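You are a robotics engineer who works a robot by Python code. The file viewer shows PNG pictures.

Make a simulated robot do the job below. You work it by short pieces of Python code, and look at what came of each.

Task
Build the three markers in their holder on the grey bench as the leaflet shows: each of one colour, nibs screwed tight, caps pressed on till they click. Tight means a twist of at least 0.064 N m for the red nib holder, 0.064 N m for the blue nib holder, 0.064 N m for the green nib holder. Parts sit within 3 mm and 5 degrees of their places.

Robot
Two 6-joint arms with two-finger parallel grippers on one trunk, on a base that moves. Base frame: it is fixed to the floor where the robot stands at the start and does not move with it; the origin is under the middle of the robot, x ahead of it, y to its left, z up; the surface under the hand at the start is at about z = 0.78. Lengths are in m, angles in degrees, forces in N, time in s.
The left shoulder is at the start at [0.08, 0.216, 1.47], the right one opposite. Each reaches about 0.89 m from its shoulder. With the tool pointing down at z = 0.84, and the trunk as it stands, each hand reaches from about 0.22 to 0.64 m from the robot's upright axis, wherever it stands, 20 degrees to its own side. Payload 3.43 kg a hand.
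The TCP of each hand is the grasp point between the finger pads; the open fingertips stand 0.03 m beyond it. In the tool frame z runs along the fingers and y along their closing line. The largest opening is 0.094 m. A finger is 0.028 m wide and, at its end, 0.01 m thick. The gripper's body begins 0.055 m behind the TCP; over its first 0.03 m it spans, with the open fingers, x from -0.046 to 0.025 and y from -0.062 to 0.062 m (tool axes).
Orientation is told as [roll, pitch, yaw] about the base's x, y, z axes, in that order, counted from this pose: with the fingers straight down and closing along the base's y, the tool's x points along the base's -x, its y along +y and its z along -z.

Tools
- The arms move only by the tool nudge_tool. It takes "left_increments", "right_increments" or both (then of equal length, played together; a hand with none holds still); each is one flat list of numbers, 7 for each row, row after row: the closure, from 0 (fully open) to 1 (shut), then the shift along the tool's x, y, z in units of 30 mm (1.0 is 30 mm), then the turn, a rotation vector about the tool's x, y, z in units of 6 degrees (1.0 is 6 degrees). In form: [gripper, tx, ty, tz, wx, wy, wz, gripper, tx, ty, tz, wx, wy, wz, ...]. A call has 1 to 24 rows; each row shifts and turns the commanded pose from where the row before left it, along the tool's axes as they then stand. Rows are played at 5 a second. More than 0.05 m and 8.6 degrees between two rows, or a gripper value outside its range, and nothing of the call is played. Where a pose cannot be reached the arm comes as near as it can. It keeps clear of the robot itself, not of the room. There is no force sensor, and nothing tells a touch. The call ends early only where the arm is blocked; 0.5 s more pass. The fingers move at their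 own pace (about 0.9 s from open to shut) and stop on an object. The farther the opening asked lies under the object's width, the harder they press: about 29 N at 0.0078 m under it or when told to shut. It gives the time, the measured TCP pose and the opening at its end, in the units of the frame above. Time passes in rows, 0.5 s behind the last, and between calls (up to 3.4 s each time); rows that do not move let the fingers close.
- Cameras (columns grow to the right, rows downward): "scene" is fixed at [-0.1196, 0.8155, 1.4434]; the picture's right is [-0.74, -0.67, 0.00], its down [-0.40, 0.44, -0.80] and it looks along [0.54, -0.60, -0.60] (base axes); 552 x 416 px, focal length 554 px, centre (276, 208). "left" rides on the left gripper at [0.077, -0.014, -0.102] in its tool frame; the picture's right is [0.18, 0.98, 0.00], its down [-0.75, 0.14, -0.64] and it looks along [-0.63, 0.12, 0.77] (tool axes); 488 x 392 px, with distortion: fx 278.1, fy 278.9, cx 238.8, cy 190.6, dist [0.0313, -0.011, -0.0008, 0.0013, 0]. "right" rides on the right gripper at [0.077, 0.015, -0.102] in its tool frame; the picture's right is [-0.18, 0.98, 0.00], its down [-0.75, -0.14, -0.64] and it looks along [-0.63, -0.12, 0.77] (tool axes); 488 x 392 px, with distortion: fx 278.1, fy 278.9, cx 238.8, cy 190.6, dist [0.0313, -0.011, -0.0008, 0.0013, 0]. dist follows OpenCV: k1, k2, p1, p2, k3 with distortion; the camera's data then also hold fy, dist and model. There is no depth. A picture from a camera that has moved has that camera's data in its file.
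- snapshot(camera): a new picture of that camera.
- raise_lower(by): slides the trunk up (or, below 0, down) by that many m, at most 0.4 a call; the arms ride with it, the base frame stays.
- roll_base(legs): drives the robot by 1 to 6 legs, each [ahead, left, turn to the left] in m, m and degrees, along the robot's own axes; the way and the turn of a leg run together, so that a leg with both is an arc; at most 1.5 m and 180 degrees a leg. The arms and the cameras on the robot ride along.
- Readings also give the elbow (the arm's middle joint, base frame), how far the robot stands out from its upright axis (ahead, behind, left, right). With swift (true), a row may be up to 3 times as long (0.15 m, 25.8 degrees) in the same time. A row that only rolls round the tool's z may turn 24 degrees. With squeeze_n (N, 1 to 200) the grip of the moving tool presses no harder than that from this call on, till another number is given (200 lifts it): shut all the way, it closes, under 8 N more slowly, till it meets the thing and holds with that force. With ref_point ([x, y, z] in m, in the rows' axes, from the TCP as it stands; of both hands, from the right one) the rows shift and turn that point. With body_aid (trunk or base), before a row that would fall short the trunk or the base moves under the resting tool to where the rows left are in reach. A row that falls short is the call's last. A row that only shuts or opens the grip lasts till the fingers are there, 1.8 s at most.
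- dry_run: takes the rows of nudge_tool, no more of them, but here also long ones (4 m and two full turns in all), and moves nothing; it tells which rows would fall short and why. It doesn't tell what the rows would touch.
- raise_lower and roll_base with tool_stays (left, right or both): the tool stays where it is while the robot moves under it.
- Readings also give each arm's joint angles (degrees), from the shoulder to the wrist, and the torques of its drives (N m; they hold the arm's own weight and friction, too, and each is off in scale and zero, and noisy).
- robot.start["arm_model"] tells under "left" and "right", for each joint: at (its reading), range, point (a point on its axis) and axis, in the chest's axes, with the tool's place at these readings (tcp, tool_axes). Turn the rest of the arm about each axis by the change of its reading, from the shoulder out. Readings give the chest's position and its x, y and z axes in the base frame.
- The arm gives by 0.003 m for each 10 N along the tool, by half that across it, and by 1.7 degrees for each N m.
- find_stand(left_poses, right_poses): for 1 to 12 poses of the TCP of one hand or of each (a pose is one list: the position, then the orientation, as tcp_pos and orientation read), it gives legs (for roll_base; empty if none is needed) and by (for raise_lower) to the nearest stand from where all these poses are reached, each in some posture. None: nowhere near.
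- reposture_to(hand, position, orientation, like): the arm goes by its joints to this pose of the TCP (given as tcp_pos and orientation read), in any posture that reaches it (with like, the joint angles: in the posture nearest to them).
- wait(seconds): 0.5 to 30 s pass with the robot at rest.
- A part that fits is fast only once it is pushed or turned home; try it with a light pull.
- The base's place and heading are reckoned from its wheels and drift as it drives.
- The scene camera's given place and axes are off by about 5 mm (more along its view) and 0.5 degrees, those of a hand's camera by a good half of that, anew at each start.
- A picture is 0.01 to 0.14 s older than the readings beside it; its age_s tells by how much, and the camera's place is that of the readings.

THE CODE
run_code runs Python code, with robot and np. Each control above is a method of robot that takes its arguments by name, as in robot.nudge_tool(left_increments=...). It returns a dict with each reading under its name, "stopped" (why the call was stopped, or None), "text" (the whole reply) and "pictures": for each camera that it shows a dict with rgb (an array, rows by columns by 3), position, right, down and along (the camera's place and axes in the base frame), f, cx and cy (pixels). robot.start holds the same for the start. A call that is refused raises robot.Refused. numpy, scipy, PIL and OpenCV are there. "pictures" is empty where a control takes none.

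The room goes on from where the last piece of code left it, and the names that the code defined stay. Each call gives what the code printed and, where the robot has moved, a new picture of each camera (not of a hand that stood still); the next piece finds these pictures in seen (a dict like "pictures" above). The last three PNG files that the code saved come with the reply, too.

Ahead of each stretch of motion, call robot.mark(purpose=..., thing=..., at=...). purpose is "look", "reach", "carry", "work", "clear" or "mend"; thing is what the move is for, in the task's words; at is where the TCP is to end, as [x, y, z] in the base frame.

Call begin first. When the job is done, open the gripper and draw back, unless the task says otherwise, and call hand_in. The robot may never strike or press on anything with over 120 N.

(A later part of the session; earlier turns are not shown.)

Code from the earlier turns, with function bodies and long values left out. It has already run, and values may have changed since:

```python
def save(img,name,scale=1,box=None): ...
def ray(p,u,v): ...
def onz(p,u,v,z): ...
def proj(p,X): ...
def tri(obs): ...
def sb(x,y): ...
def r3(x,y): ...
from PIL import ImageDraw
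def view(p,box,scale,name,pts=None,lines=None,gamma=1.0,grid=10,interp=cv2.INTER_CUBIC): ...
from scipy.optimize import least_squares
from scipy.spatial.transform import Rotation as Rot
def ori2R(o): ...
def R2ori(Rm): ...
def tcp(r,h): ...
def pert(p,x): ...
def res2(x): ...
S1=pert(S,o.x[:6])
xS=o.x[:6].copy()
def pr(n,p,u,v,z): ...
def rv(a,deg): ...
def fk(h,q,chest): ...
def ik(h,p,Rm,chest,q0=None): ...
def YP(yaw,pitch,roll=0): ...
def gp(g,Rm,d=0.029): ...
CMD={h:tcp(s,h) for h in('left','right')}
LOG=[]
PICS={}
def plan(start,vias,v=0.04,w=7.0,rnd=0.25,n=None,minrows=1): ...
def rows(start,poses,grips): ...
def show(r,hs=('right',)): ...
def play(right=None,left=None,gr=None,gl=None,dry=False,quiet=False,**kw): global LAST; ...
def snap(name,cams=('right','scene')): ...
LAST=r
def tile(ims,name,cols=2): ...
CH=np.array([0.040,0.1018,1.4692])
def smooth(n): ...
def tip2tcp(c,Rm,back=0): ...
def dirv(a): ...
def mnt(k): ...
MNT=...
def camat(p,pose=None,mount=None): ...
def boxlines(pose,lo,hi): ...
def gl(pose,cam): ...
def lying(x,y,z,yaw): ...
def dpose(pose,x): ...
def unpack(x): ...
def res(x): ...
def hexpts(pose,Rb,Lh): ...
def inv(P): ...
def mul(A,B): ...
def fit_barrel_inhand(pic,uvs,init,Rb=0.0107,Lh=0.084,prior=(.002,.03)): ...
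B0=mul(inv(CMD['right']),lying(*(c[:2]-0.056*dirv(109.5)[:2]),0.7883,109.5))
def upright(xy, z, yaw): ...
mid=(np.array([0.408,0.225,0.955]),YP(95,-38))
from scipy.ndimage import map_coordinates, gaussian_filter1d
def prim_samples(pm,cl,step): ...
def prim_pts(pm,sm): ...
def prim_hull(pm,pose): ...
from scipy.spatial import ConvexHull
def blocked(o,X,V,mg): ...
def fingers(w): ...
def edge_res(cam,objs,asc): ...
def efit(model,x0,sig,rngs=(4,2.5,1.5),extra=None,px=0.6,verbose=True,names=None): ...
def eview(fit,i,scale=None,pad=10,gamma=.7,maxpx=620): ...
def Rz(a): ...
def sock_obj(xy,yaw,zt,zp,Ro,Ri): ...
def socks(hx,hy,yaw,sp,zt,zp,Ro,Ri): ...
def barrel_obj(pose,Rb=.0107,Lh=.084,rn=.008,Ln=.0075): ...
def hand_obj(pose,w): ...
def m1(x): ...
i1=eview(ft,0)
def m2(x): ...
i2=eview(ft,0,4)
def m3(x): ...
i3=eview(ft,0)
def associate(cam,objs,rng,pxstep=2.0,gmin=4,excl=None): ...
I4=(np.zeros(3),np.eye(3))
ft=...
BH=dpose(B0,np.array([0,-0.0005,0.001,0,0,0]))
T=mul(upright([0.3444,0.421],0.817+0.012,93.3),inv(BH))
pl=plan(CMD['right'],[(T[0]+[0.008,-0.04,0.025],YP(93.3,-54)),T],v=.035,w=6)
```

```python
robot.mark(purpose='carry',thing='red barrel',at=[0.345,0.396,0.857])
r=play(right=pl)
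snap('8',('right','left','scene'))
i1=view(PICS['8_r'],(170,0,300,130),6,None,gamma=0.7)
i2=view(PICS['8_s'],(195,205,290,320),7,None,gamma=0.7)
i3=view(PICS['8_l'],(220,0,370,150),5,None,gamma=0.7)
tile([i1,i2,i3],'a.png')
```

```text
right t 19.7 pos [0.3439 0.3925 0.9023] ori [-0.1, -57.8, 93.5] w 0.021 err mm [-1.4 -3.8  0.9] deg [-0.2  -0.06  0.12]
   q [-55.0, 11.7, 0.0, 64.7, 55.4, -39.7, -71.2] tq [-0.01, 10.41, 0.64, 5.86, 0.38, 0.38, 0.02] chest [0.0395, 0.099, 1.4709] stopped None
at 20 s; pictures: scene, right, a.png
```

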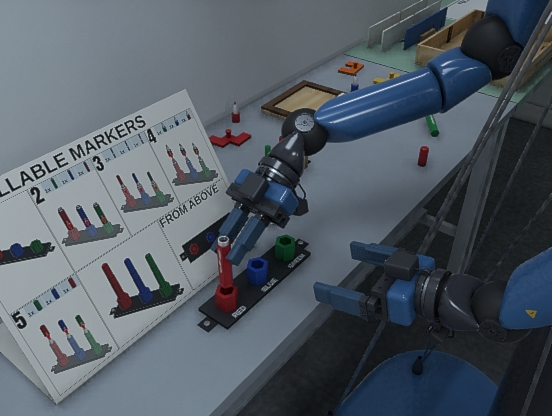

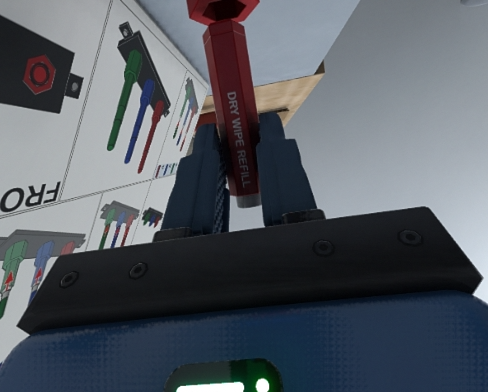

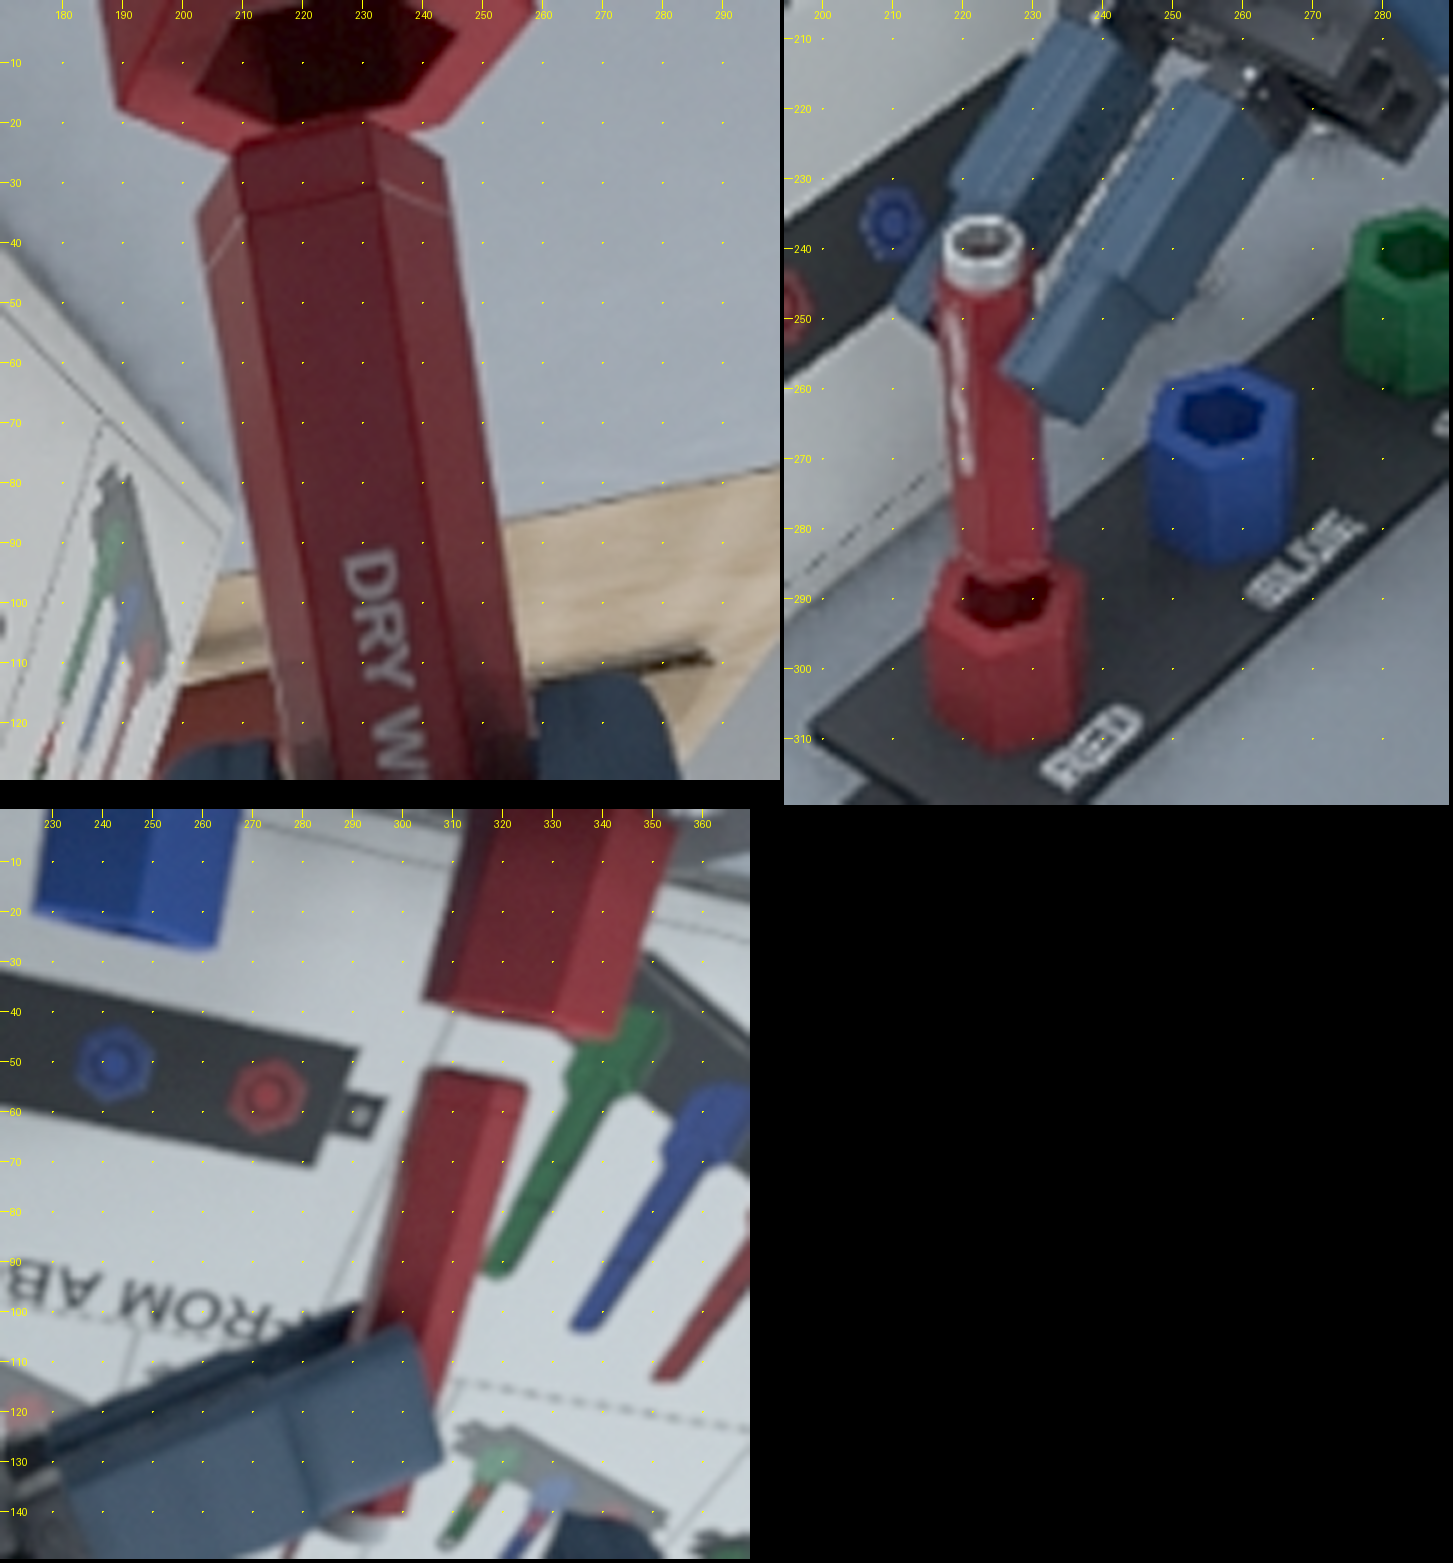

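```python
def scam(p,x=None):
    q=pert(p,xS); return q if x is None else pabout(q,x)
def pabout(q,x,c=np.array([.35,.343,.85])):
    # rigid correction of a camera, turning about the holder
    Rr=Rot.from_rotvec(x[3:6]).as_matrix(); q=dict(q); q['position']=c+Rr@(q['position']-c)+x[:3]
    for k in('right','down','along'): q[k]=Rr@q[k]
    return q
LP=CMD['left']
def lcam(p,x=None):
    q=camat(p,LP); return q if x is None else pabout(q,x)
pR,pL,pS=PICS['8_r'],PICS['8_l'],PICS['8_s']
Bw=mul(CMD['right'],BH)
def mj(x):
    sk=socks(x[0],x[1],x[2],.075,x[3],x[3]-x[4],x[5],x[6]); b=barrel_obj(dpose(Bw,x[7:13]),x[13],x[14]); h=hand_obj(CMD['right'],.021)
    p7=PICS['7_r']
    return [(camat(pR),sk+[b,h]),(lcam(pL,x[15:21]),sk+[b,h]),(scam(pS,x[21:27]),sk+[b,h]),(camat(p7,dpose(p7['cmd'],x[27:33])),sk+[hand_obj(p7['cmd'],.021)])]
x0=[.3487,.347,3.4,.8165,.032,.0185,.0115]+[0]*6+[.0107,.0842]+[0]*18
sg=[.003,.003,.3,.003,.001,.0002,.0002]+[.002]*3+[.02]*3+[.0002,.0005]+[.004]*3+[.008]*3+[.004]*3+[.005]*3+[.0007]*3+[.002]*3
nm='hx hy yaw zt hs Ro Ri bx by bz rx ry rz Rb Lh lx ly lz lrx lry lrz sx sy sz srx sry srz'.split()
x,sd,ft=efit(mj,x0,sg,rngs=(7,5,3,2,1.5),names=nm)
Bn=dpose(Bw,x[7:13]); sr=np.array([x[0],x[1]])+.075*dirv(x[2]+90)[:2]
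print('barrel end',Bn[0],'socket',sr,x[3],'diff',((Bn[0]-[*sr,x[3]])*1000).round(2),'axis',Bn[1][:,2].round(4),'yaw',np.degrees(np.arctan2(-Bn[1][1,0],-Bn[1][0,0]))); print(x[27:].round(4))
tile([eview(ft,0,4),eview(ft,1,4),eview(ft,2,6)],'a.png',3)
```

```text
rms px [(208, 0.3), (327, 0.32), (293, 0.26), (225, 0.18)]
hx=0.3470±0.0002; hy=0.3503±0.0004; yaw=3.5854±0.1047; zt=0.8188±0.0002; hs=0.0316±0.0004; Ro=0.0184±0.0001; Ri=0.0115±0.0001; bx=-0.0000±0.0001; by=0.0017±0.0004; bz=-0.0003±0.0002; rx=-0.0120±0.0039; ry=-0.0079±0.0017; rz=0.0022±0.0178; Rb=0.0109±0.0000; Lh=0.0842±0.0002; lx=-0.0010±0.0007; ly=0.0073±0.0003; lz=-0.0024±0.0002; lrx=0.0000±0.0007; lry=-0.0554±0.0031; lrz=-0.0017±0.0059; sx=-0.0006±0.0011; sy=0.0053±0.0012; sz=-0.0011±0.0014; srx=-0.0089±0.0023; sry=0.0029±0.0033; srz=-0.0014±0.0028
barrel end [0.34439098 0.42266099 0.82865864] socket [0.34232132 0.42515114] 0.8188054380406353 diff [ 2.07 -2.49  9.85] axis [-0.0079  0.012   0.9999] yaw 93.4222727637373
[-0.0013  0.0016  0.002   0.0042  0.0028  0.001 ]
at 20 s; pictures: a.png
```

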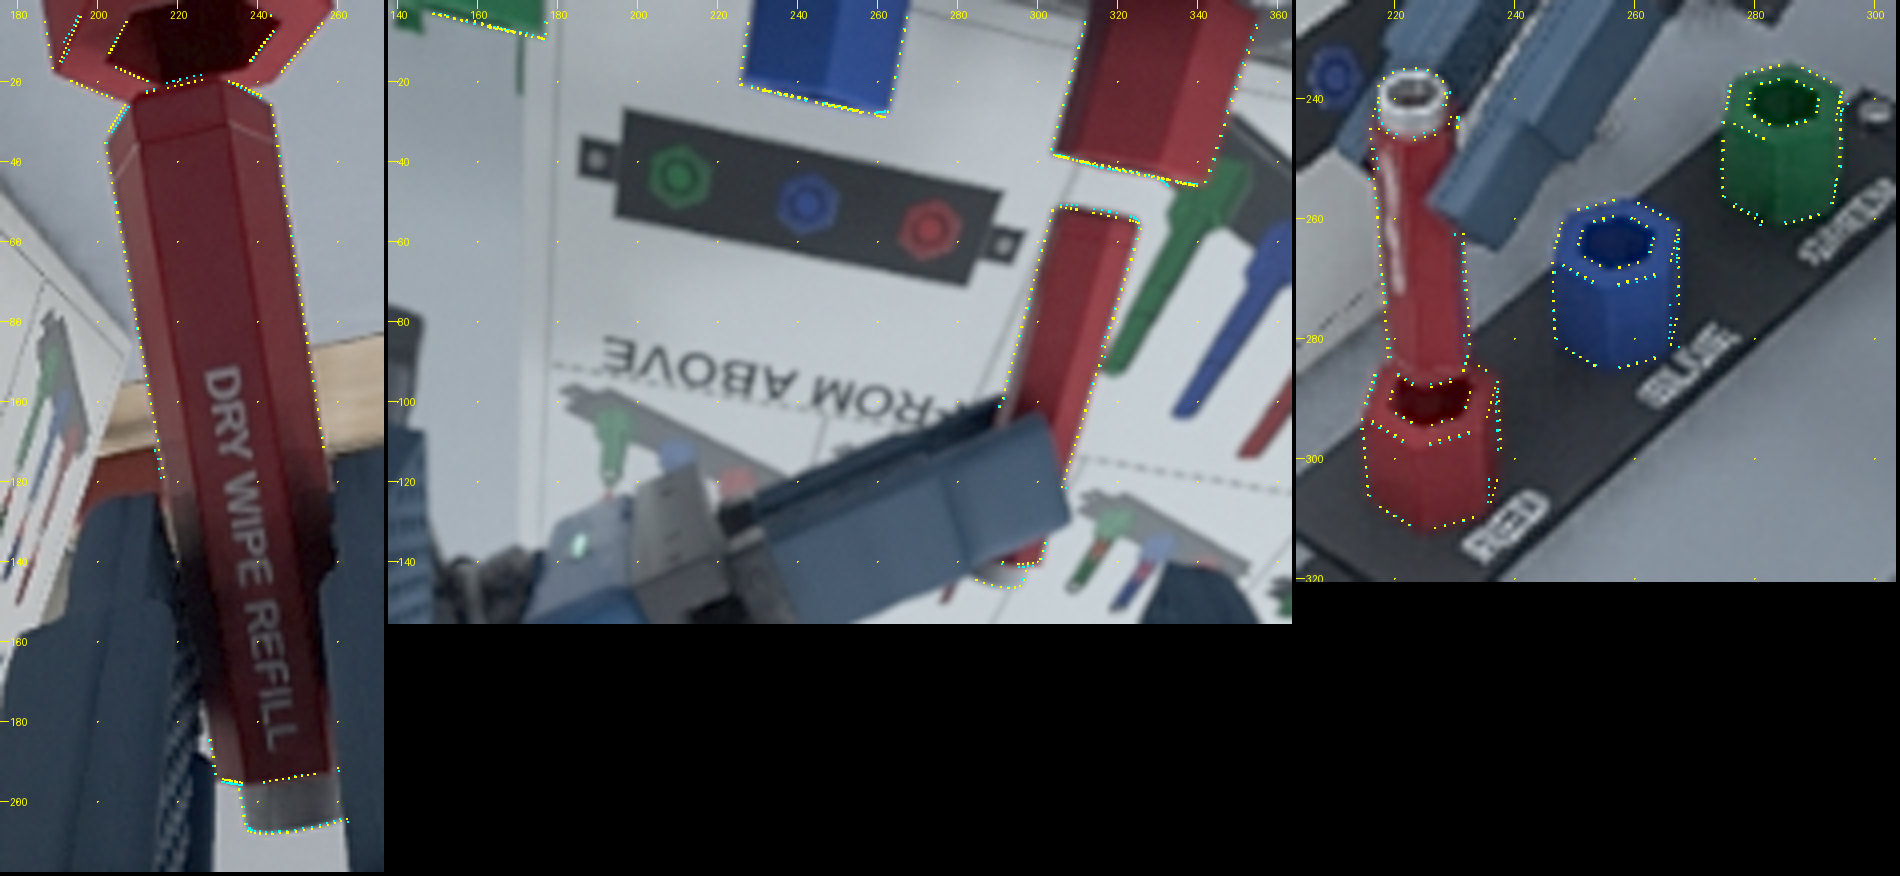

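```python
_ps0=prim_samples
def prim_samples(pm,cl,step):
    pm=dict(pm); D=np.hypot(*cl[:2])
    def thin(z,r): return 2*r*abs(cl[2]-z)/np.hypot(D,cl[2]-z)<2.6*step
    if pm['k'] in('hexring','circ'):
        if thin(pm['z0'],pm['r']) and not(pm.get('near') or pm.get('far')): return np.zeros((0,6))
    else:
        if pm.get('top',1) and thin(pm['z1'],pm.get('r1',pm['r'])): pm['top']=2
        if pm.get('bot',1) and thin(pm['z0'],pm['r']): pm['bot']=2
    return _ps0(pm,cl,step)
x,sd,ft=efit(mj,x0,sg,rngs=(7,5,3,2,1.5),names=nm)
Bn=dpose(Bw,x[7:13]); sr=np.array([x[0],x[1]])+.075*dirv(x[2]+90)[:2]
print('barrel end',Bn[0],'socket',sr,x[3],'diff',((Bn[0]-[*sr,x[3]])*1000).round(2),'axis',Bn[1][:,2].round(4),'yaw',np.degrees(np.arctan2(-Bn[1][1,0],-Bn[1][0,0]))); print(x[27:].round(4))
tile([eview(ft,0,4),eview(ft,1,4),eview(ft,2,6)],'a.png',3)
```

```text
rms px [(209, 0.31), (180, 0.25), (292, 0.25), (223, 0.17)]
hx=0.3470±0.0002; hy=0.3501±0.0004; yaw=3.5715±0.1052; zt=0.8189±0.0002; hs=0.0315±0.0004; Ro=0.0184±0.0001; Ri=0.0115±0.0001; bx=-0.0000±0.0001; by=0.0010±0.0004; bz=0.0001±0.0002; rx=0.0032±0.0040; ry=-0.0078±0.0018; rz=0.0025±0.0176; Rb=0.0108±0.0000; Lh=0.0836±0.0002; lx=0.0002±0.0007; ly=0.0071±0.0003; lz=-0.0015±0.0002; lrx=-0.0051±0.0013; lry=-0.0037±0.0057; lrz=-0.0036±0.0061; sx=-0.0015±0.0012; sy=0.0054±0.0012; sz=-0.0002±0.0014; srx=-0.0031±0.0024; sry=-0.0025±0.0034; srz=0.0010±0.0028
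barrel end [0.3443642  0.42204828 0.8290764 ] socket [0.34228458 0.42490662] 0.8188897362515285 diff [ 2.08 -2.86 10.19] axis [-0.0078 -0.0032  1.    ] yaw 93.44345912033609
[-0.0013  0.0014  0.002   0.0043  0.0029  0.0009]
at 20 s; pictures: a.png
```

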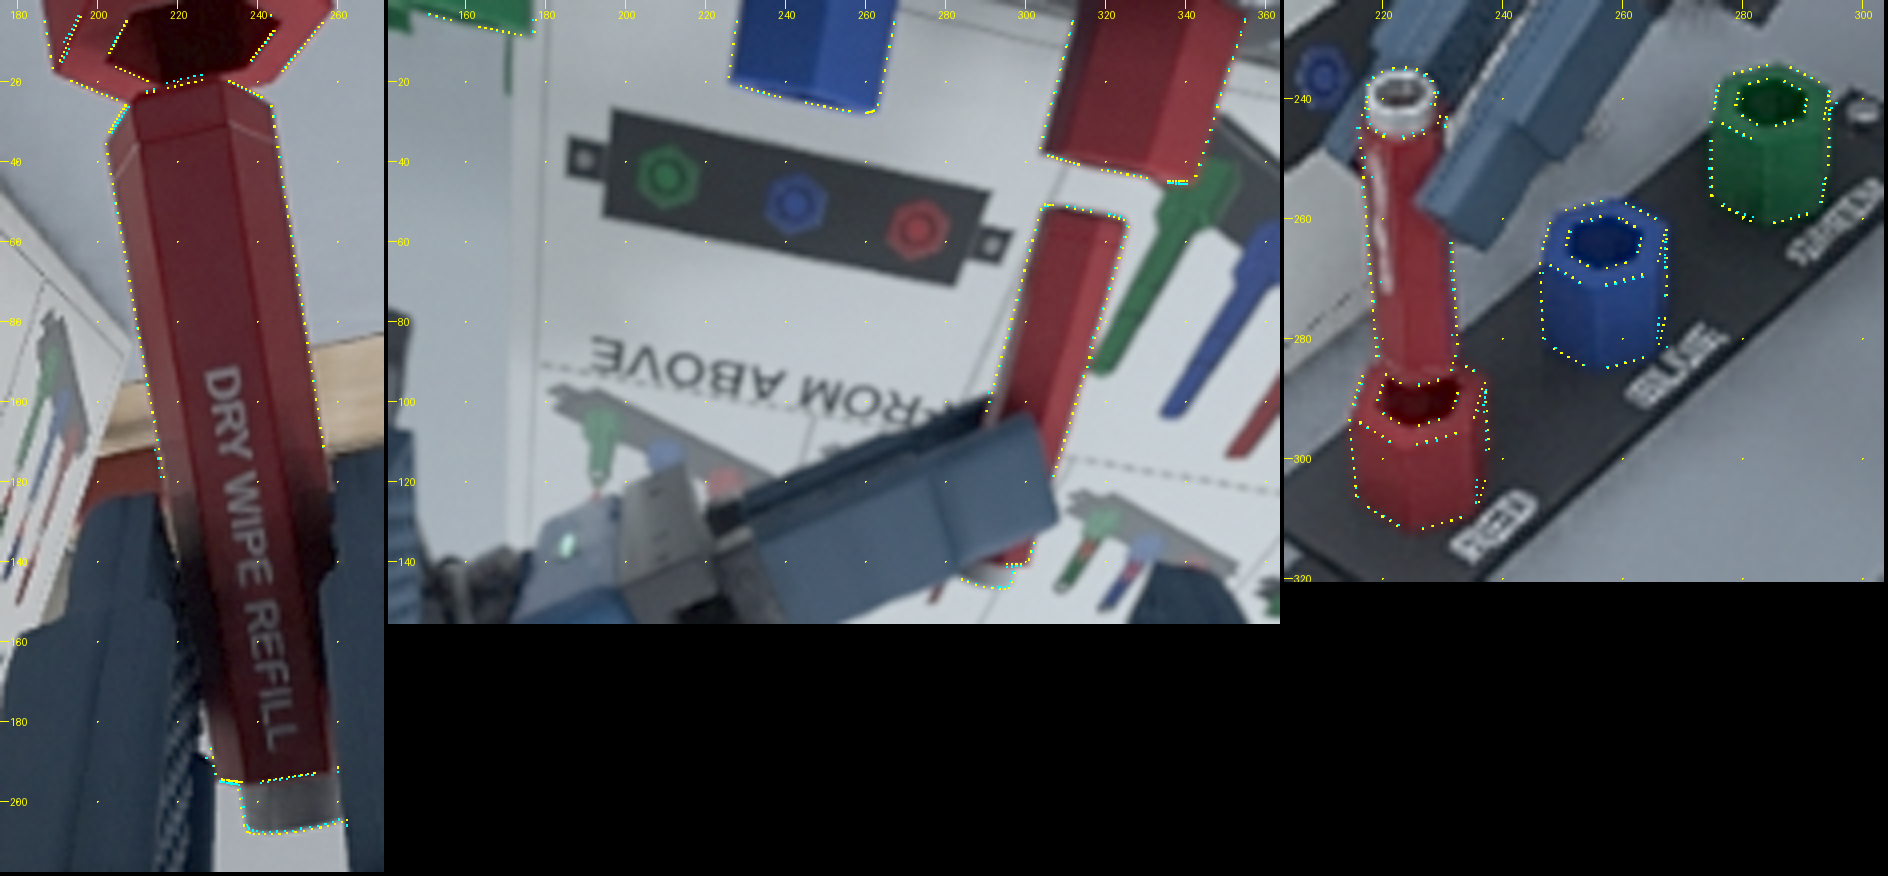

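```python
HX=dict(hx=x[0],hy=x[1],yaw=x[2],zt=x[3],hs=x[4],Ro=x[5],Ri=x[6]); xL=x[15:21].copy(); xS2=x[21:27].copy(); RB=x[13]; LH=0.084
BH=mul(inv(CMD['right']),Bn)
def sockxy(k): return np.array([HX['hx'],HX['hy']])+{'r':1,'b':0,'g':-1}[k]*.075*dirv(HX['yaw']+90)[:2]
def SK(dx=0,dy=0,dz=0): return socks(HX['hx']+dx,HX['hy']+dy,HX['yaw'],.075,HX['zt']+dz,HX['zt']+dz-HX['hs'],HX['Ro'],HX['Ri'])
T=mul(upright(sockxy('r'),HX['zt']+0.002,93.5),inv(BH)); print(T[0],R2ori(T[1]))
r=play(right=plan(CMD['right'],[T],v=.005,minrows=2))
snap('9',('right','left','scene'))
def measure(name,objf,hand_sig=(.002,.006),held_sig=(.0005,.005),static=lambda:SK(),show_=True,cams='rls',rngs=(5,3,2,1.5),held=None):
    """hand pose and held part from the three pictures, holder fixed"""
    pR,pL,pS=[PICS.get(name+'_'+c) for c in 'rls']; cmd=pR['cmd']; held=BH if held is None else held
    def m(x):
        hp=dpose(cmd,x[:6]); ob=static()+[hand_obj(hp,pR['w'])]+([objf(mul(hp,dpose(held,x[6:12])))] if objf else [])
        v=[]
        if 'r' in cams: v.append((camat(pR,hp),ob))
        if 'l' in cams: v.append((lcam(pL,xL+x[12:18]),ob))
        if 's' in cams: v.append((scam(pS,xS2+x[18:24]),ob))
        return v
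    sg=[hand_sig[0]]*3+[hand_sig[1]]*3+[held_sig[0]]*3+[held_sig[1]]*3+[.0005]*3+[.001]*3+[.001]*3+[.001]*3
    x,sd,ft=efit(m,np.zeros(24),sg,rngs=rngs)
    hp=dpose(cmd,x[:6]); Bn=mul(hp,dpose(held,x[6:12]))
    print('hand d',(x[:3]*1000).round(2),np.degrees(x[3:6]).round(2),'held d',(x[6:9]*1000).round(2),np.degrees(x[9:12]).round(2),'L',(x[12:15]*1000).round(1),'S',(x[18:21]*1000).round(1))
    if show_: tile([eview(ft,i,None,maxpx=640) for i in range(len(ft[0])) if ft[1][i]],'a.png',3)
    return hp,Bn,x
def rep(Bn,k,z=None): print('part',Bn[0].round(4),'off mm',((Bn[0]-[*sockxy(k),HX['zt'] if z is None else z])*1000).round(2),'tilt deg',np.degrees(Bn[1][:2,2]).round(2))
hp,Bn,x=measure('9',lambda P:barrel_obj(P,RB,LH)); rep(Bn,'r')
def fkerr():
    for cmd,rr in LOG[1:]:
        p,Rm,_=fk('right',rr['right_joint angles'],CH); c=cmd['right']
        print(rr['clock'],((p-c[0])*1000).round(1),np.degrees(Rot.from_matrix(Rm@c[1].T).as_rotvec()).round(2),((rr['right_tcp_pos']-c[0])*1000).round(1))
fkerr()
```

```text
[0.34383077 0.39941748 0.89331431] [  0.85570611 -57.83711269  92.63213376]
right t 20.5 pos [0.3435 0.3956 0.8931] ori [1.1, -57.8, 92.4] w 0.021 err mm [-0.3 -3.8 -0.2] deg [-0.04  0.13 -0.03]
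   q [-55.3, 13.0, 0.0, 61.0, 58.0, -38.5, -73.6] tq [0.5, 10.43, 0.73, 5.92, 0.38, 0.36, 0.04] chest [0.0396, 0.099, 1.4708] stopped None
rms px [(247, 0.25), (154, 0.25), (270, 0.31)]
hand d [ 0.44  0.69 -0.86] [ 0.3   0.41 -0.02] held d [ 0.1  -0.04  0.48] [ 0.08 -0.07 -0.02] L [ 0.2 -0.1 -0. ] S [-0.   0.1  0.1]
part [0.3422 0.4263 0.8198] off mm [-0.05  1.42  0.95] tilt deg [ 0.36 -0.37]
9.0 [0.3 0.1 0.1] [ 0.09 -0.1   0.19] [-0.6 -2.9  0.5]
10.4 [-0.5  1.1  0.2] [-0.03 -0.03 -0.  ] [-2.1 -1.2  1.2]
12.3 [-0.4  0.1  0.8] [ 0.02 -0.11  0.08] [-1.9 -5.1  1. ]
14.5 [ 0.9 -0.8  0.8] [-0.13 -0.15  0.02] [ 0.3 -4.4  1.6]
17.7 [-2.7  0.7  0.5] [0.08 0.19 0.13] [-2.  -2.2  0.4]
19.7 [-0.9 -1.4  0.6] [-0.24 -0.14  0.2 ] [-1.4 -3.8  0.9]
20.5 [-0.8 -0.9 -1. ] [-0.06  0.23  0.09] [-0.3 -3.8 -0.2]
at 21 s; pictures: scene, right, a.png
```

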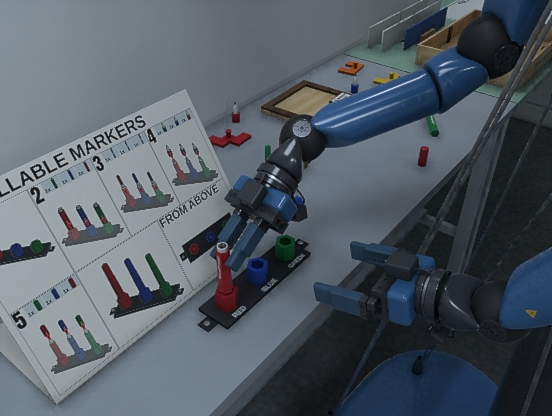

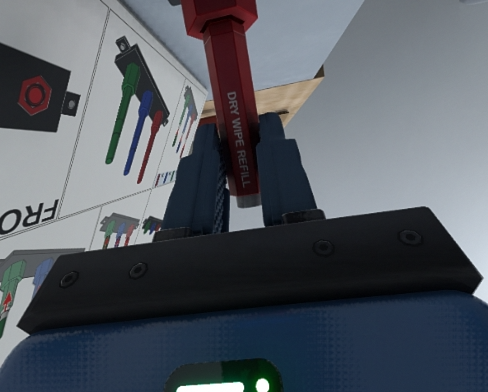

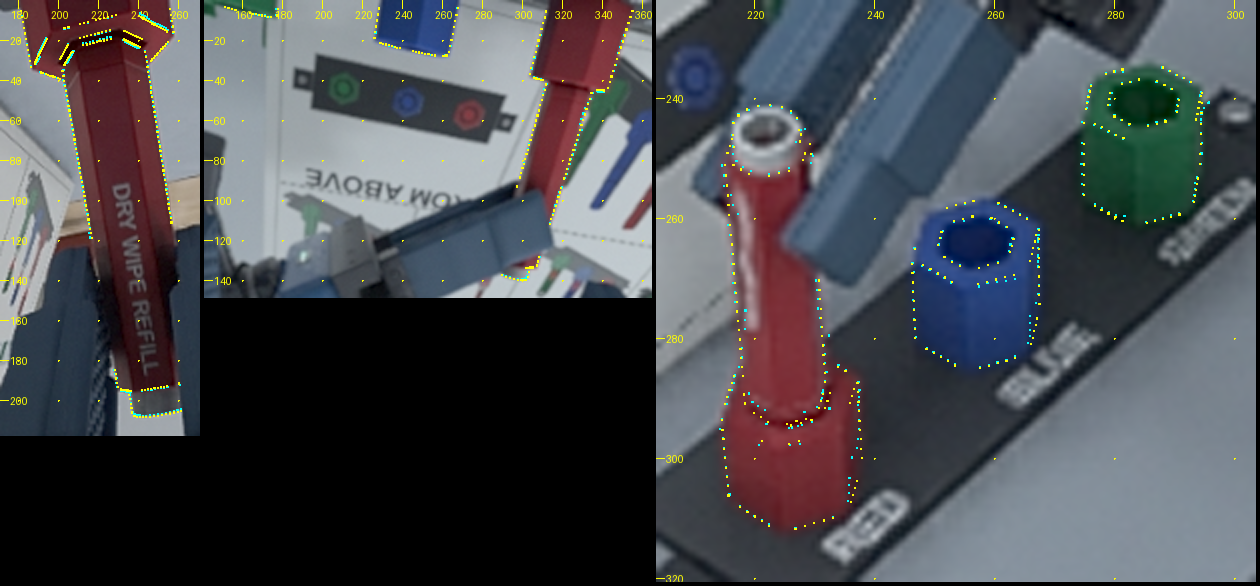

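```python
def shift(d,Rw=None,about=None):
    p,Rm=CMD['right']
    if Rw is None: return p+np.array(d,float),Rm
    return about+Rw@(p-about)+np.array(d,float),Rw@Rm
pl=[shift([0,-.0013,.0003]),shift([0,-.0013,0]),shift([0,-.0013,-.004]),shift([0,-.0013,-.008])]
r=play(right=pl)
snap('10',('right','left','scene'))
def barrel_in(P): 
    o=barrel_obj(P,RB,LH); o['prims'][0]['bot']=0; return o
hp,Bn,x=measure('10',barrel_in); rep(Bn,'r')
```

```text
right t 21.8 pos [0.3423 0.395  0.8862] ori [1.0, -57.8, 92.5] w 0.021 err mm [-1.5 -3.1  0.9] deg [-0.04  0.08 -0.01]
   q [-55.3, 13.4, 0.0, 59.1, 59.7, -37.7, -75.9] tq [0.55, 10.76, 0.55, 5.41, 0.53, 0.2, -0.05] chest [0.0398, 0.0991, 1.4708] stopped None
rms px [(215, 0.25), (152, 0.28), (242, 0.31)]
hand d [-0.01  1.03 -0.13] [0.08 0.33 0.06] held d [ 0.42 -0.03  0.18] [ 0.05  0.06 -0.09] L [ 0.2 -0.1 -0.1] S [-0.1  0.2  0.2]
part [0.3419 0.4247 0.8124] off mm [-0.42 -0.24 -6.54] tilt deg [ 0.22 -0.02]
at 22 s; pictures: scene, right, a.png
```

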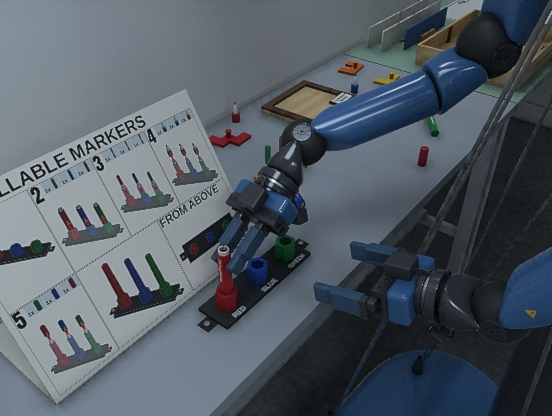

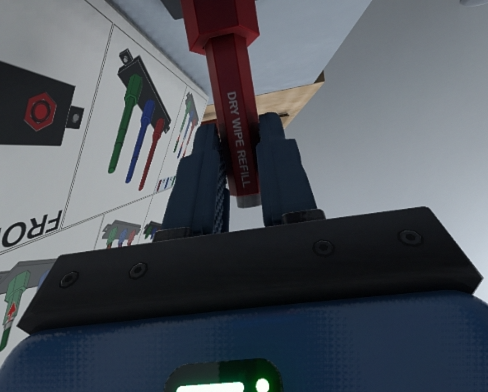

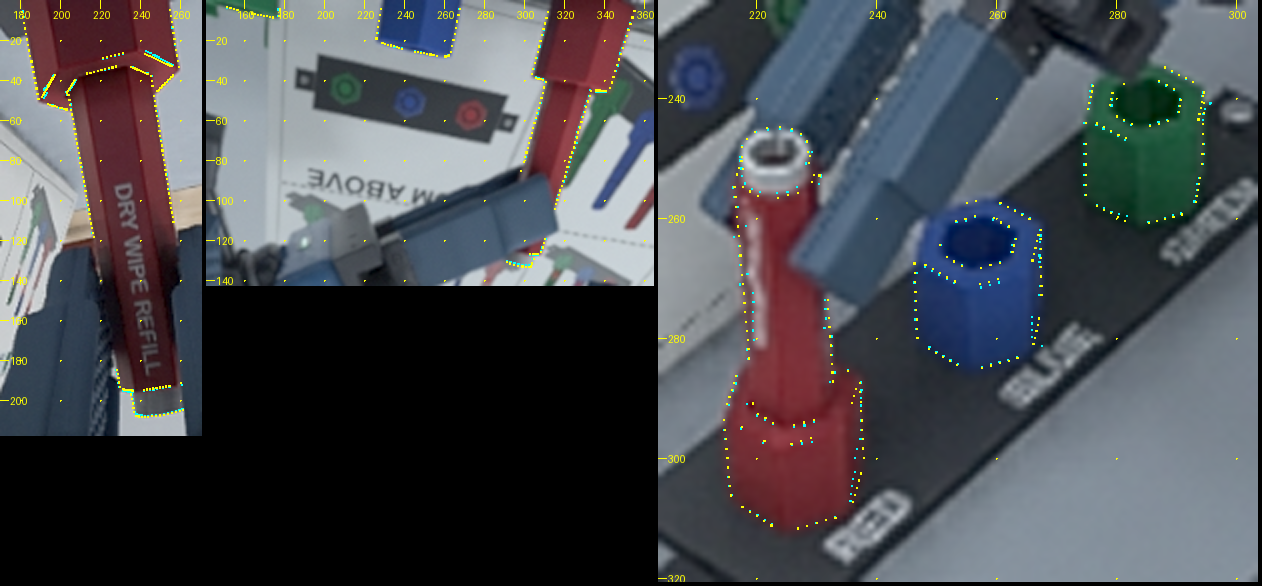

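```python
robot.mark(purpose='work',thing='red barrel into its socket',at=list(CMD['right'][0]+[0,0,-.0275]))
pl=[shift([.0002,0,-d]) for d in(.006,.014,.021,.025,.0275)]
r=play(right=pl)
snap('11',('right','left','scene'))
hp,Bn,x=measure('11',barrel_in,held_sig=(.001,.01)); rep(Bn,'r')
```

```text
right t 23.2 pos [0.3428 0.3954 0.8616] ori [0.9, -58.1, 92.6] w 0.021 err mm [-1.2 -2.7  3.8] deg [0.26 0.04 0.01]
   q [-55.2, 16.6, 0.0, 49.1, 68.7, -34.7, -86.8] tq [0.72, 8.52, 0.68, 2.91, -0.03, 0.22, -0.02] chest [0.0395, 0.0973, 1.4701] stopped None
rms px [(258, 0.32), (130, 0.3), (167, 0.36)]
hand d [0.18 0.25 1.12] [2.06 0.42 0.18] held d [ 0.78  0.02 -0.47] [-0.06  1.29 -0.01] L [ 0.3 -0.6  0.3] S [-0.1  0.5  0.1]
part [0.3421 0.4256 0.787 ] off mm [ -0.21   0.73 -31.85] tilt deg [ 0.37 -0.78]
at 23 s; pictures: scene, right, a.png
```

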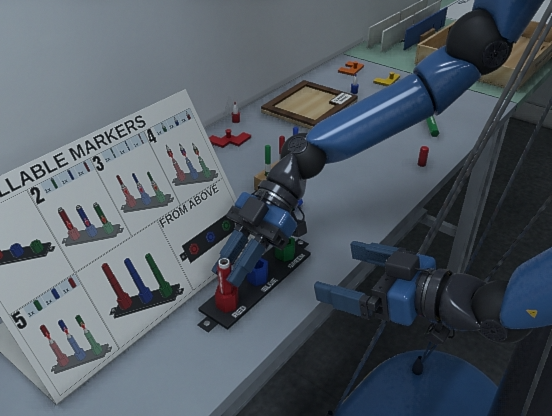

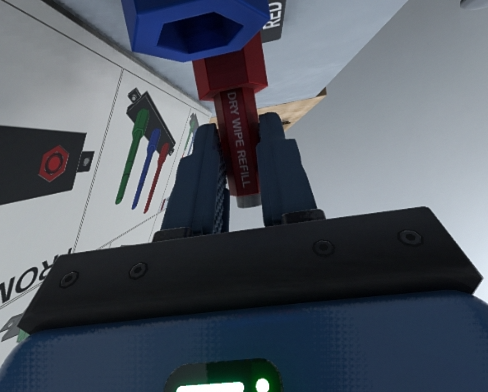

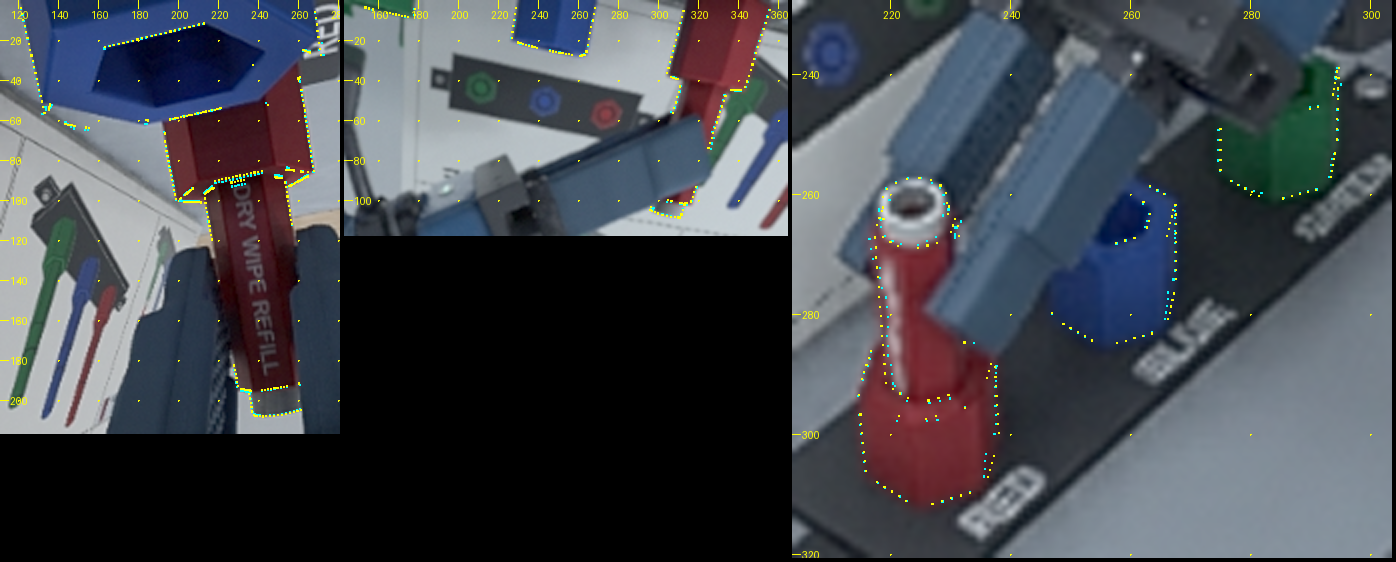

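```python
ZB=0.7805
def mbb(x):
    b=barrel_obj(lying(x[0],x[1],ZB+RB*.866,x[2]),RB,LH)
    return [(scam(PICS['8_s'] if False else PICS['7_s'],xS2),[b])]
x,sd,ft=efit(mbb,[.4353,.138,90.3],[.004,.004,2],names=['x','y','yaw']); i1=eview(ft,0); BB=x.copy()
def mgb(x):
    b=barrel_obj(lying(x[0],x[1],ZB+RB*.866,x[2]),RB,LH)
    return [(scam(PICS['7_s'],xS2),[b])]
x,sd,ft=efit(mgb,[.368,-.283,-51],[.004,.004,2],names=['x','y','yaw']); i2=eview(ft,0); GB=x.copy()
tile([i1,i2],'a.png')
Rg=YP(BB[2],24); c=np.array([BB[0],BB[1],ZB+.0005+.0135*np.sin(np.radians(24))])+0.055*dirv(BB[2])
pB=tip2tcp(c,Rg)+[0,0,0.024]; print(pB)
p0,R0_=CMD['right']
rel=[shift([0,0,.0025])]*2
pl=rel+plan(rel[-1],[(p0+[0.002,-0.035,0.035],YP(92.5,-55)),(np.array([.405,.24,.905]),YP(91,-8)),(pB,Rg)],v=.04,w=7.5)
g=[1.0,.55]+[.55]*(len(pl)-2)
play(right=pl,gr=g,dry=True)
for p_,R_ in pl: print(p_.round(3),R2ori(R_).round(0),(p_+R_@[0,0,.03]).round(3),(p_+R_@[-.025,-.047,-.1]).round(3),ik('right',p_,R_,CH)[0].round(0))
```

```text
rms px [(66, 0.55)]
x=0.4357±0.0005; y=0.1372±0.0006; yaw=90.8899±0.5066
rms px [(48, 0.37)]
x=0.3687±0.0008; y=-0.2843±0.0010; yaw=-51.8288±0.5839
[0.43465679 0.20442184 0.83789731]
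DRY 16 every row is in reach
[0.344 0.398 0.86 ] [  1. -58.  93.] [0.342 0.423 0.844] [0.396 0.33  0.934] [-55.  16.   0.  50.  67. -35. -86.]
[0.344 0.398 0.86 ] [  1. -58.  93.] [0.342 0.423 0.844] [0.396 0.33  0.934] [-55.  16.   0.  50.  67. -35. -86.]
[0.345 0.387 0.87 ] [  1. -57.  93.] [0.343 0.412 0.854] [0.396 0.32  0.945] [-55.  13.   0.  57.  61. -37. -79.]
[0.347 0.367 0.888] [  0. -55.  92.] [0.346 0.391 0.87 ] [0.397 0.302 0.966] [-53.   9.   0.  68.  51. -42. -69.]
[0.354 0.346 0.894] [  0. -49.  92.] [0.353 0.369 0.875] [0.404 0.29  0.979] [-52.   7.   0.  74.  41. -48. -59.]
[0.363 0.328 0.896] [  0. -41.  92.] [0.362 0.347 0.874] [0.412 0.282 0.988] [-51.   7.   0.  78.  32. -56. -52.]
[0.372 0.309 0.898] [  0. -34.  92.] [0.371 0.326 0.873] [0.42  0.275 0.995] [-50.   7.   0.  81.  25. -64. -48.]
[0.381 0.29  0.9  ] [  0. -27.  92.] [0.381 0.304 0.873] [0.429 0.268 1.   ] [-50.   8.   0.  82.  19. -71. -45.]
[0.39  0.272 0.901] [  0. -20.  91.] [0.39  0.282 0.873] [0.437 0.262 1.004] [-49.  10.   0.  82.  14. -78. -43.]
[0.398 0.256 0.899] [  0. -13.  91.] [0.398 0.262 0.87 ] [0.445 0.259 1.002] [-49.  12.   0.  81.   9. -83. -42.]
[0.406 0.242 0.893] [ 0. -6. 91.] [0.406 0.245 0.863] [0.453 0.258 0.995] [-49.  14.   0.  78.   4. -87. -42.]
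[0.414 0.23  0.884] [ 0.  1. 91.] [0.414 0.23  0.854] [0.46  0.259 0.983] [-50.  17.   0.  72.  -1. -90. -41.]
[0.42  0.222 0.87 ] [ 0.  9. 91.] [0.42  0.217 0.841] [0.467 0.262 0.965] [-51.  20.   0.  64.  -6. -91. -40.]
[0.427 0.214 0.855] [ 0. 16. 91.] [0.427 0.205 0.826] [0.473 0.266 0.945] [-51.  25.   0.  52. -10. -90. -38.]
[0.432 0.207 0.844] [ 0. 21. 91.] [0.432 0.197 0.816] [0.478 0.268 0.928] [-52.  31.   0.  40. -13. -87. -36.]
[0.435 0.204 0.838] [-0. 24. 91.] [0.435 0.192 0.81 ] [0.481 0.269 0.919] [-52.  35.   0.  30. -15. -84. -35.]
at 23 s; pictures: scene, a.png
```

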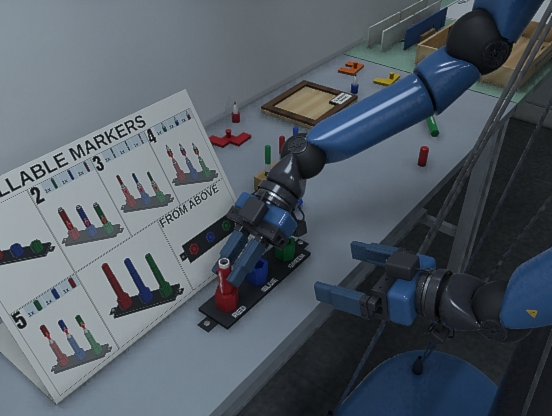

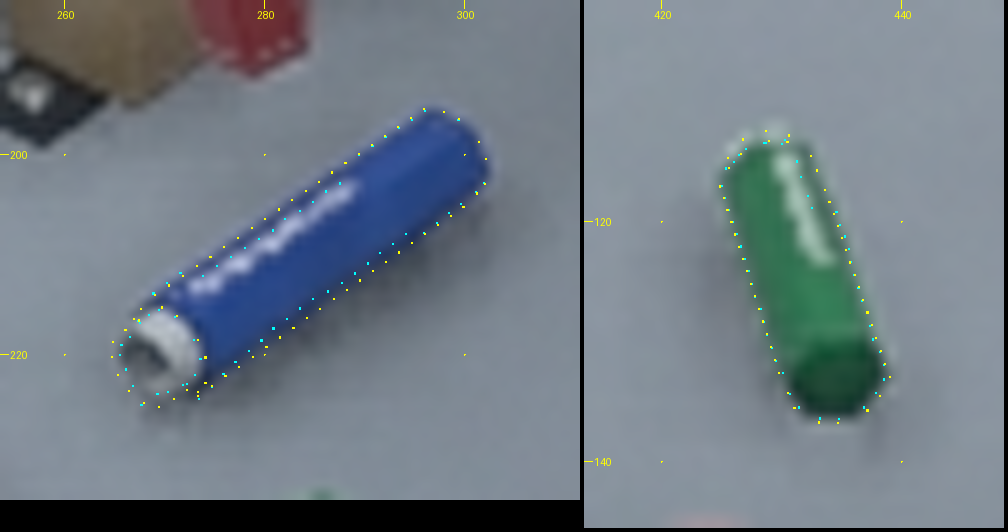

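```python
pl2=pl+[(pB-[0,0,.012],Rg),(pB-[0,0,.024],Rg)]
play(right=pl2,gr=g+[.55,.55],dry=True)
Rgg=YP(GB[2],28); cg=np.array([GB[0],GB[1],ZB+.007])+0.055*dirv(GB[2])
key2={'bb pick':(pB-[0,0,.024],Rg),'gb pick':(tip2tcp(cg,Rgg),Rgg),'gb pre':(tip2tcp(cg,Rgg)+[0,0,.025],Rgg),'gb lift':(tip2tcp(cg,Rgg)+[-.02,0.03,.11],YP(-40,10)),
 'gb place':(gp([*sockxy('g'),.842],YP(93.5,-62)),YP(93.5,-62)),
 'refR above':([*sockxy('r'),1.0],YP(65,0)),'refG above':([*sockxy('g'),1.0],YP(65,0)),'refG above -10':(gp([*sockxy('g'),.97],YP(65,-10)),YP(65,-10)),'ref lift':([.526,.083,.96],YP(30,0)),
 'screwR':([*sockxy('r'),.905],YP(65,0)),'screwG':([*sockxy('g'),.905],YP(65,0))}
for zs in(1.469,1.45,1.435,1.42):
    print(zs,{n:(lambda q,e:(int(q[3]),int(q[5]),round(e,1)))(*ik('right',np.array(p_),R_,np.array([CH[0],CH[1],zs]))) for n,(p_,R_) in key2.items()})
```

```text
DRY 18 right hand would fall short: row 18 (row 18: the arm is stretched; short by 0.009 m and 0.0 degrees; the last pose is in reach with the trunk moved by -0.1 m; with body_aid the robot looks for a place from which the rows are in reach)
1.469 {'bb pick': (12, -72, np.float64(5.7)), 'gb pick': (41, -93, np.float64(0.0)), 'gb pre': (51, -100, np.float64(0.0)), 'gb lift': (97, -109, np.float64(0.0)), 'gb place': (69, -51, np.float64(0.0)), 'refR above': (53, -94, np.float64(0.0)), 'refG above': (92, -109, np.float64(0.0)), 'refG above -10': (100, -101, np.float64(0.0)), 'ref lift': (87, -102, np.float64(0.0)), 'screwR': (12, -64, np.float64(0.5)), 'screwG': (77, -93, np.float64(0.0))}
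1.45 {'bb pick': (26, -81, np.float64(0.0)), 'gb pick': (49, -99, np.float64(0.0)), 'gb pre': (57, -105, np.float64(0.0)), 'gb lift': (100, -113, np.float64(0.0)), 'gb place': (75, -52, np.float64(0.0)), 'refR above': (57, -97, np.float64(0.0)), 'refG above': (95, -112, np.float64(0.0)), 'refG above -10': (103, -104, np.float64(0.0)), 'ref lift': (90, -106, np.float64(0.0)), 'screwR': (31, -76, np.float64(0.0)), 'screwG': (80, -96, np.float64(0.0))}
1.435 {'bb pick': (36, -88, np.float64(0.0)), 'gb pick': (54, -103, np.float64(0.0)), 'gb pre': (62, -108, np.float64(0.0)), 'gb lift': (103, -114, np.float64(2.7)), 'gb place': (79, -53, np.float64(0.0)), 'refR above': (59, -100, np.float64(0.0)), 'refG above': (96, -114, np.float64(0.8)), 'refG above -10': (104, -107, np.float64(0.0)), 'ref lift': (92, -108, np.float64(0.0)), 'screwR': (37, -81, np.float64(0.0)), 'screwG': (83, -99, np.float64(0.0))}
1.42 {'bb pick': (43, -92, np.float64(0.0)), 'gb pick': (59, -106, np.float64(0.0)), 'gb pre': (65, -111, np.float64(0.0)), 'gb lift': (106, -114, np.float64(11.7)), 'gb place': (83, -54, np.float64(0.0)), 'refR above': (62, -102, np.float64(0.0)), 'refG above': (98, -114, np.float64(9.6)), 'refG above -10': (106, -109, np.float64(0.0)), 'ref lift': (94, -111, np.float64(0.0)), 'screwR': (42, -84, np.float64(0.0)), 'screwG': (85, -101, np.float64(0.0))}
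at 23 s; pictures: scene
```

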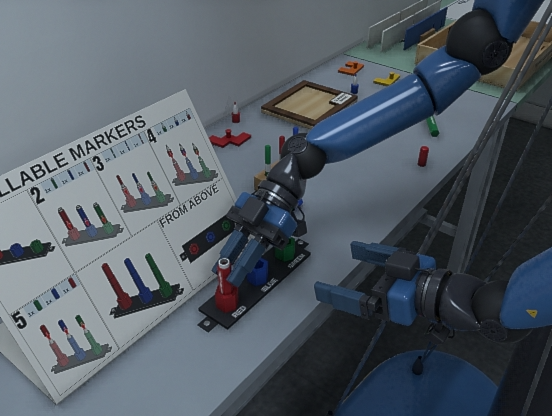

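```python
robot.mark(purpose='clear',thing='red barrel',at=list(rel[0][0]))
r=play(right=rel,gr=[1.0,.55],quiet=True)
robot.mark(purpose='reach',thing='blue barrel',at=list(pB))
pl=plan(CMD['right'],[(p0+[0.002,-0.035,0.035],YP(92.5,-55)),(np.array([.405,.24,.905]),YP(91,-8)),(pB+[0,0,.024],Rg)],v=.04,w=7.5)
r=play(right=pl)
def trunk(by,**kw):
    global LAST,CH,LP
    r=robot.raise_lower(by=by,**kw); LAST=r; CH=CH+[0,0,by]
    for h in CMD:
        if kw.get('tool_stays') not in(h,'both'): CMD[h]=(CMD[h][0]+[0,0,by],CMD[h][1])
    LP=CMD['left']; LOG.append(({h:CMD[h] for h in CMD},{k:v for k,v in r.items() if k!='pictures'})); show(r,('right','left')); print(r['trunk travel left (down, up)']); return r
r=trunk(-0.024)
snap('12',('right','left','scene'))
```

```text
right t 27.4 pos [0.4339 0.2031 0.8632] ori [0.0, 24.2, 91.0] w 0.0419 err mm [-0.8 -1.3  1.3] deg [-0.2  -0.    0.11]
   q [-52.3, 30.5, 0.0, 43.0, -14.9, -92.7, -37.0] tq [0.08, 13.03, 0.68, 4.49, -0.28, -0.38, 0.03] chest [0.0395, 0.0986, 1.4705] stopped None
right t 28.3 pos [0.4332 0.2032 0.8404] ori [0.0, 24.1, 91.0] w 0.0419 err mm [-1.5 -1.2  2.5] deg [-0.1  -0.    0.11]
   q [-52.3, 30.4, 0.0, 43.3, -14.9, -92.8, -37.0] tq [0.53, 13.62, 0.66, 4.42, -0.2, -0.32, 0.03] chest [0.0399, 0.0993, 1.4464] stopped None
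left t 28.3 pos [0.1749 0.3232 0.8709] ori [-0.4, -76.8, 7.5] w 0.0941 err mm [-0.2 -0.4  2.1] deg [-0.12  0.2   0.11]
   q [6.8, -55.0, 0.0, 86.1, 0.6, 45.6, -0.2] tq [0.1, -10.91, -0.09, 3.7, -0.1, 1.23, -0.09] chest [0.0399, 0.0993, 1.4464] stopped None
[-0.777, 0.063]
at 28 s; pictures: scene, right, left
```

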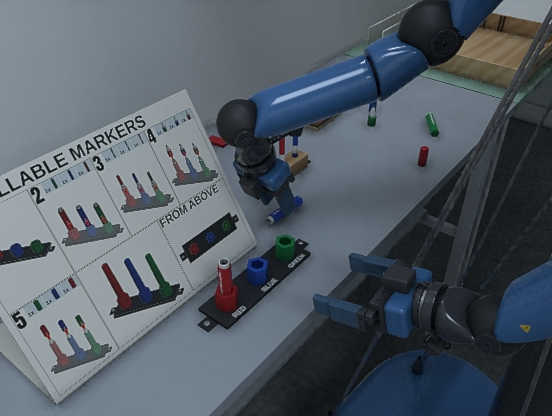

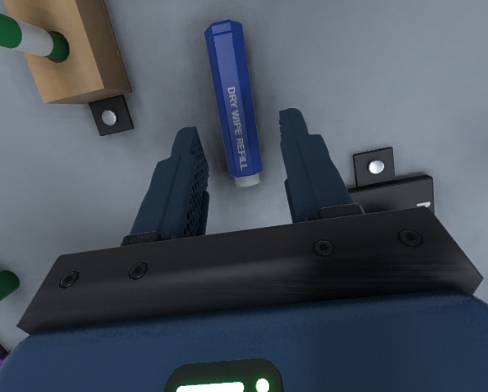

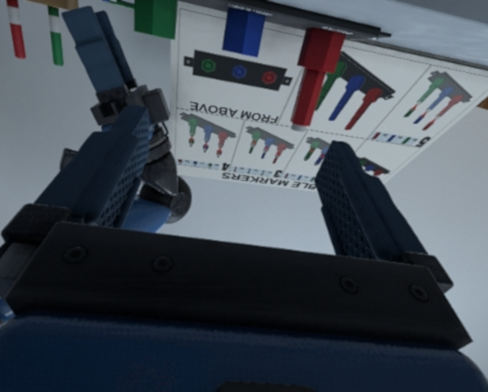

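```python
def fit_lying(k,init):
    p=PICS[k]
    def m(x): return [(camat(p),[barrel_obj(lying(x[0],x[1],x[3]+RB*.866,x[2]),RB,LH),hand_obj(p['cmd'],p['w'])])]
    x,sd,ft=efit(m,[*init,ZB],[.004,.004,2,.003],rngs=(8,5,3,1.5),names=['x','y','yaw','zb']); return x,ft
x,ft=fit_lying('12_r',BB); i1=eview(ft,0)
x5,ft=fit_lying('5_r',[.5193,-.1205,106.6]); i2=eview(ft,0)
x3,ft=fit_lying('3_r',[.4448,-.1523,81.2]); i3=eview(ft,0)
tile([i1,i2,i3],'a.png',3)
print(B0,BH)
```

```text
rms px [(160, 0.19)]
x=0.4373±0.0001; y=0.1365±0.0001; yaw=90.2584±0.1170; zb=0.7771±0.0003
rms px [(190, 0.25)]
x=0.5203±0.0001; y=-0.1199±0.0001; yaw=106.7323±0.0804; zb=0.7763±0.0002
rms px [(140, 0.18)]
x=0.4443±0.0001; y=-0.1526±0.0001; yaw=81.6314±0.1155; zb=0.7762±0.0004
(array([0.04833856, 0.        , 0.0583186 ]), array([[ 0.52991926, -0.        , -0.8480481 ],
       [-0.        , -1.        ,  0.        ],
       [-0.8480481 , -0.        , -0.52991926]])) (array([ 0.04771809, -0.0005246 ,  0.06016738]), array([[ 0.53226699, -0.00806293, -0.84653815],
       [-0.00250382, -0.99996526,  0.00794996],
       [-0.84657285, -0.00211192, -0.53226869]]))
at 28 s; pictures: a.png
```

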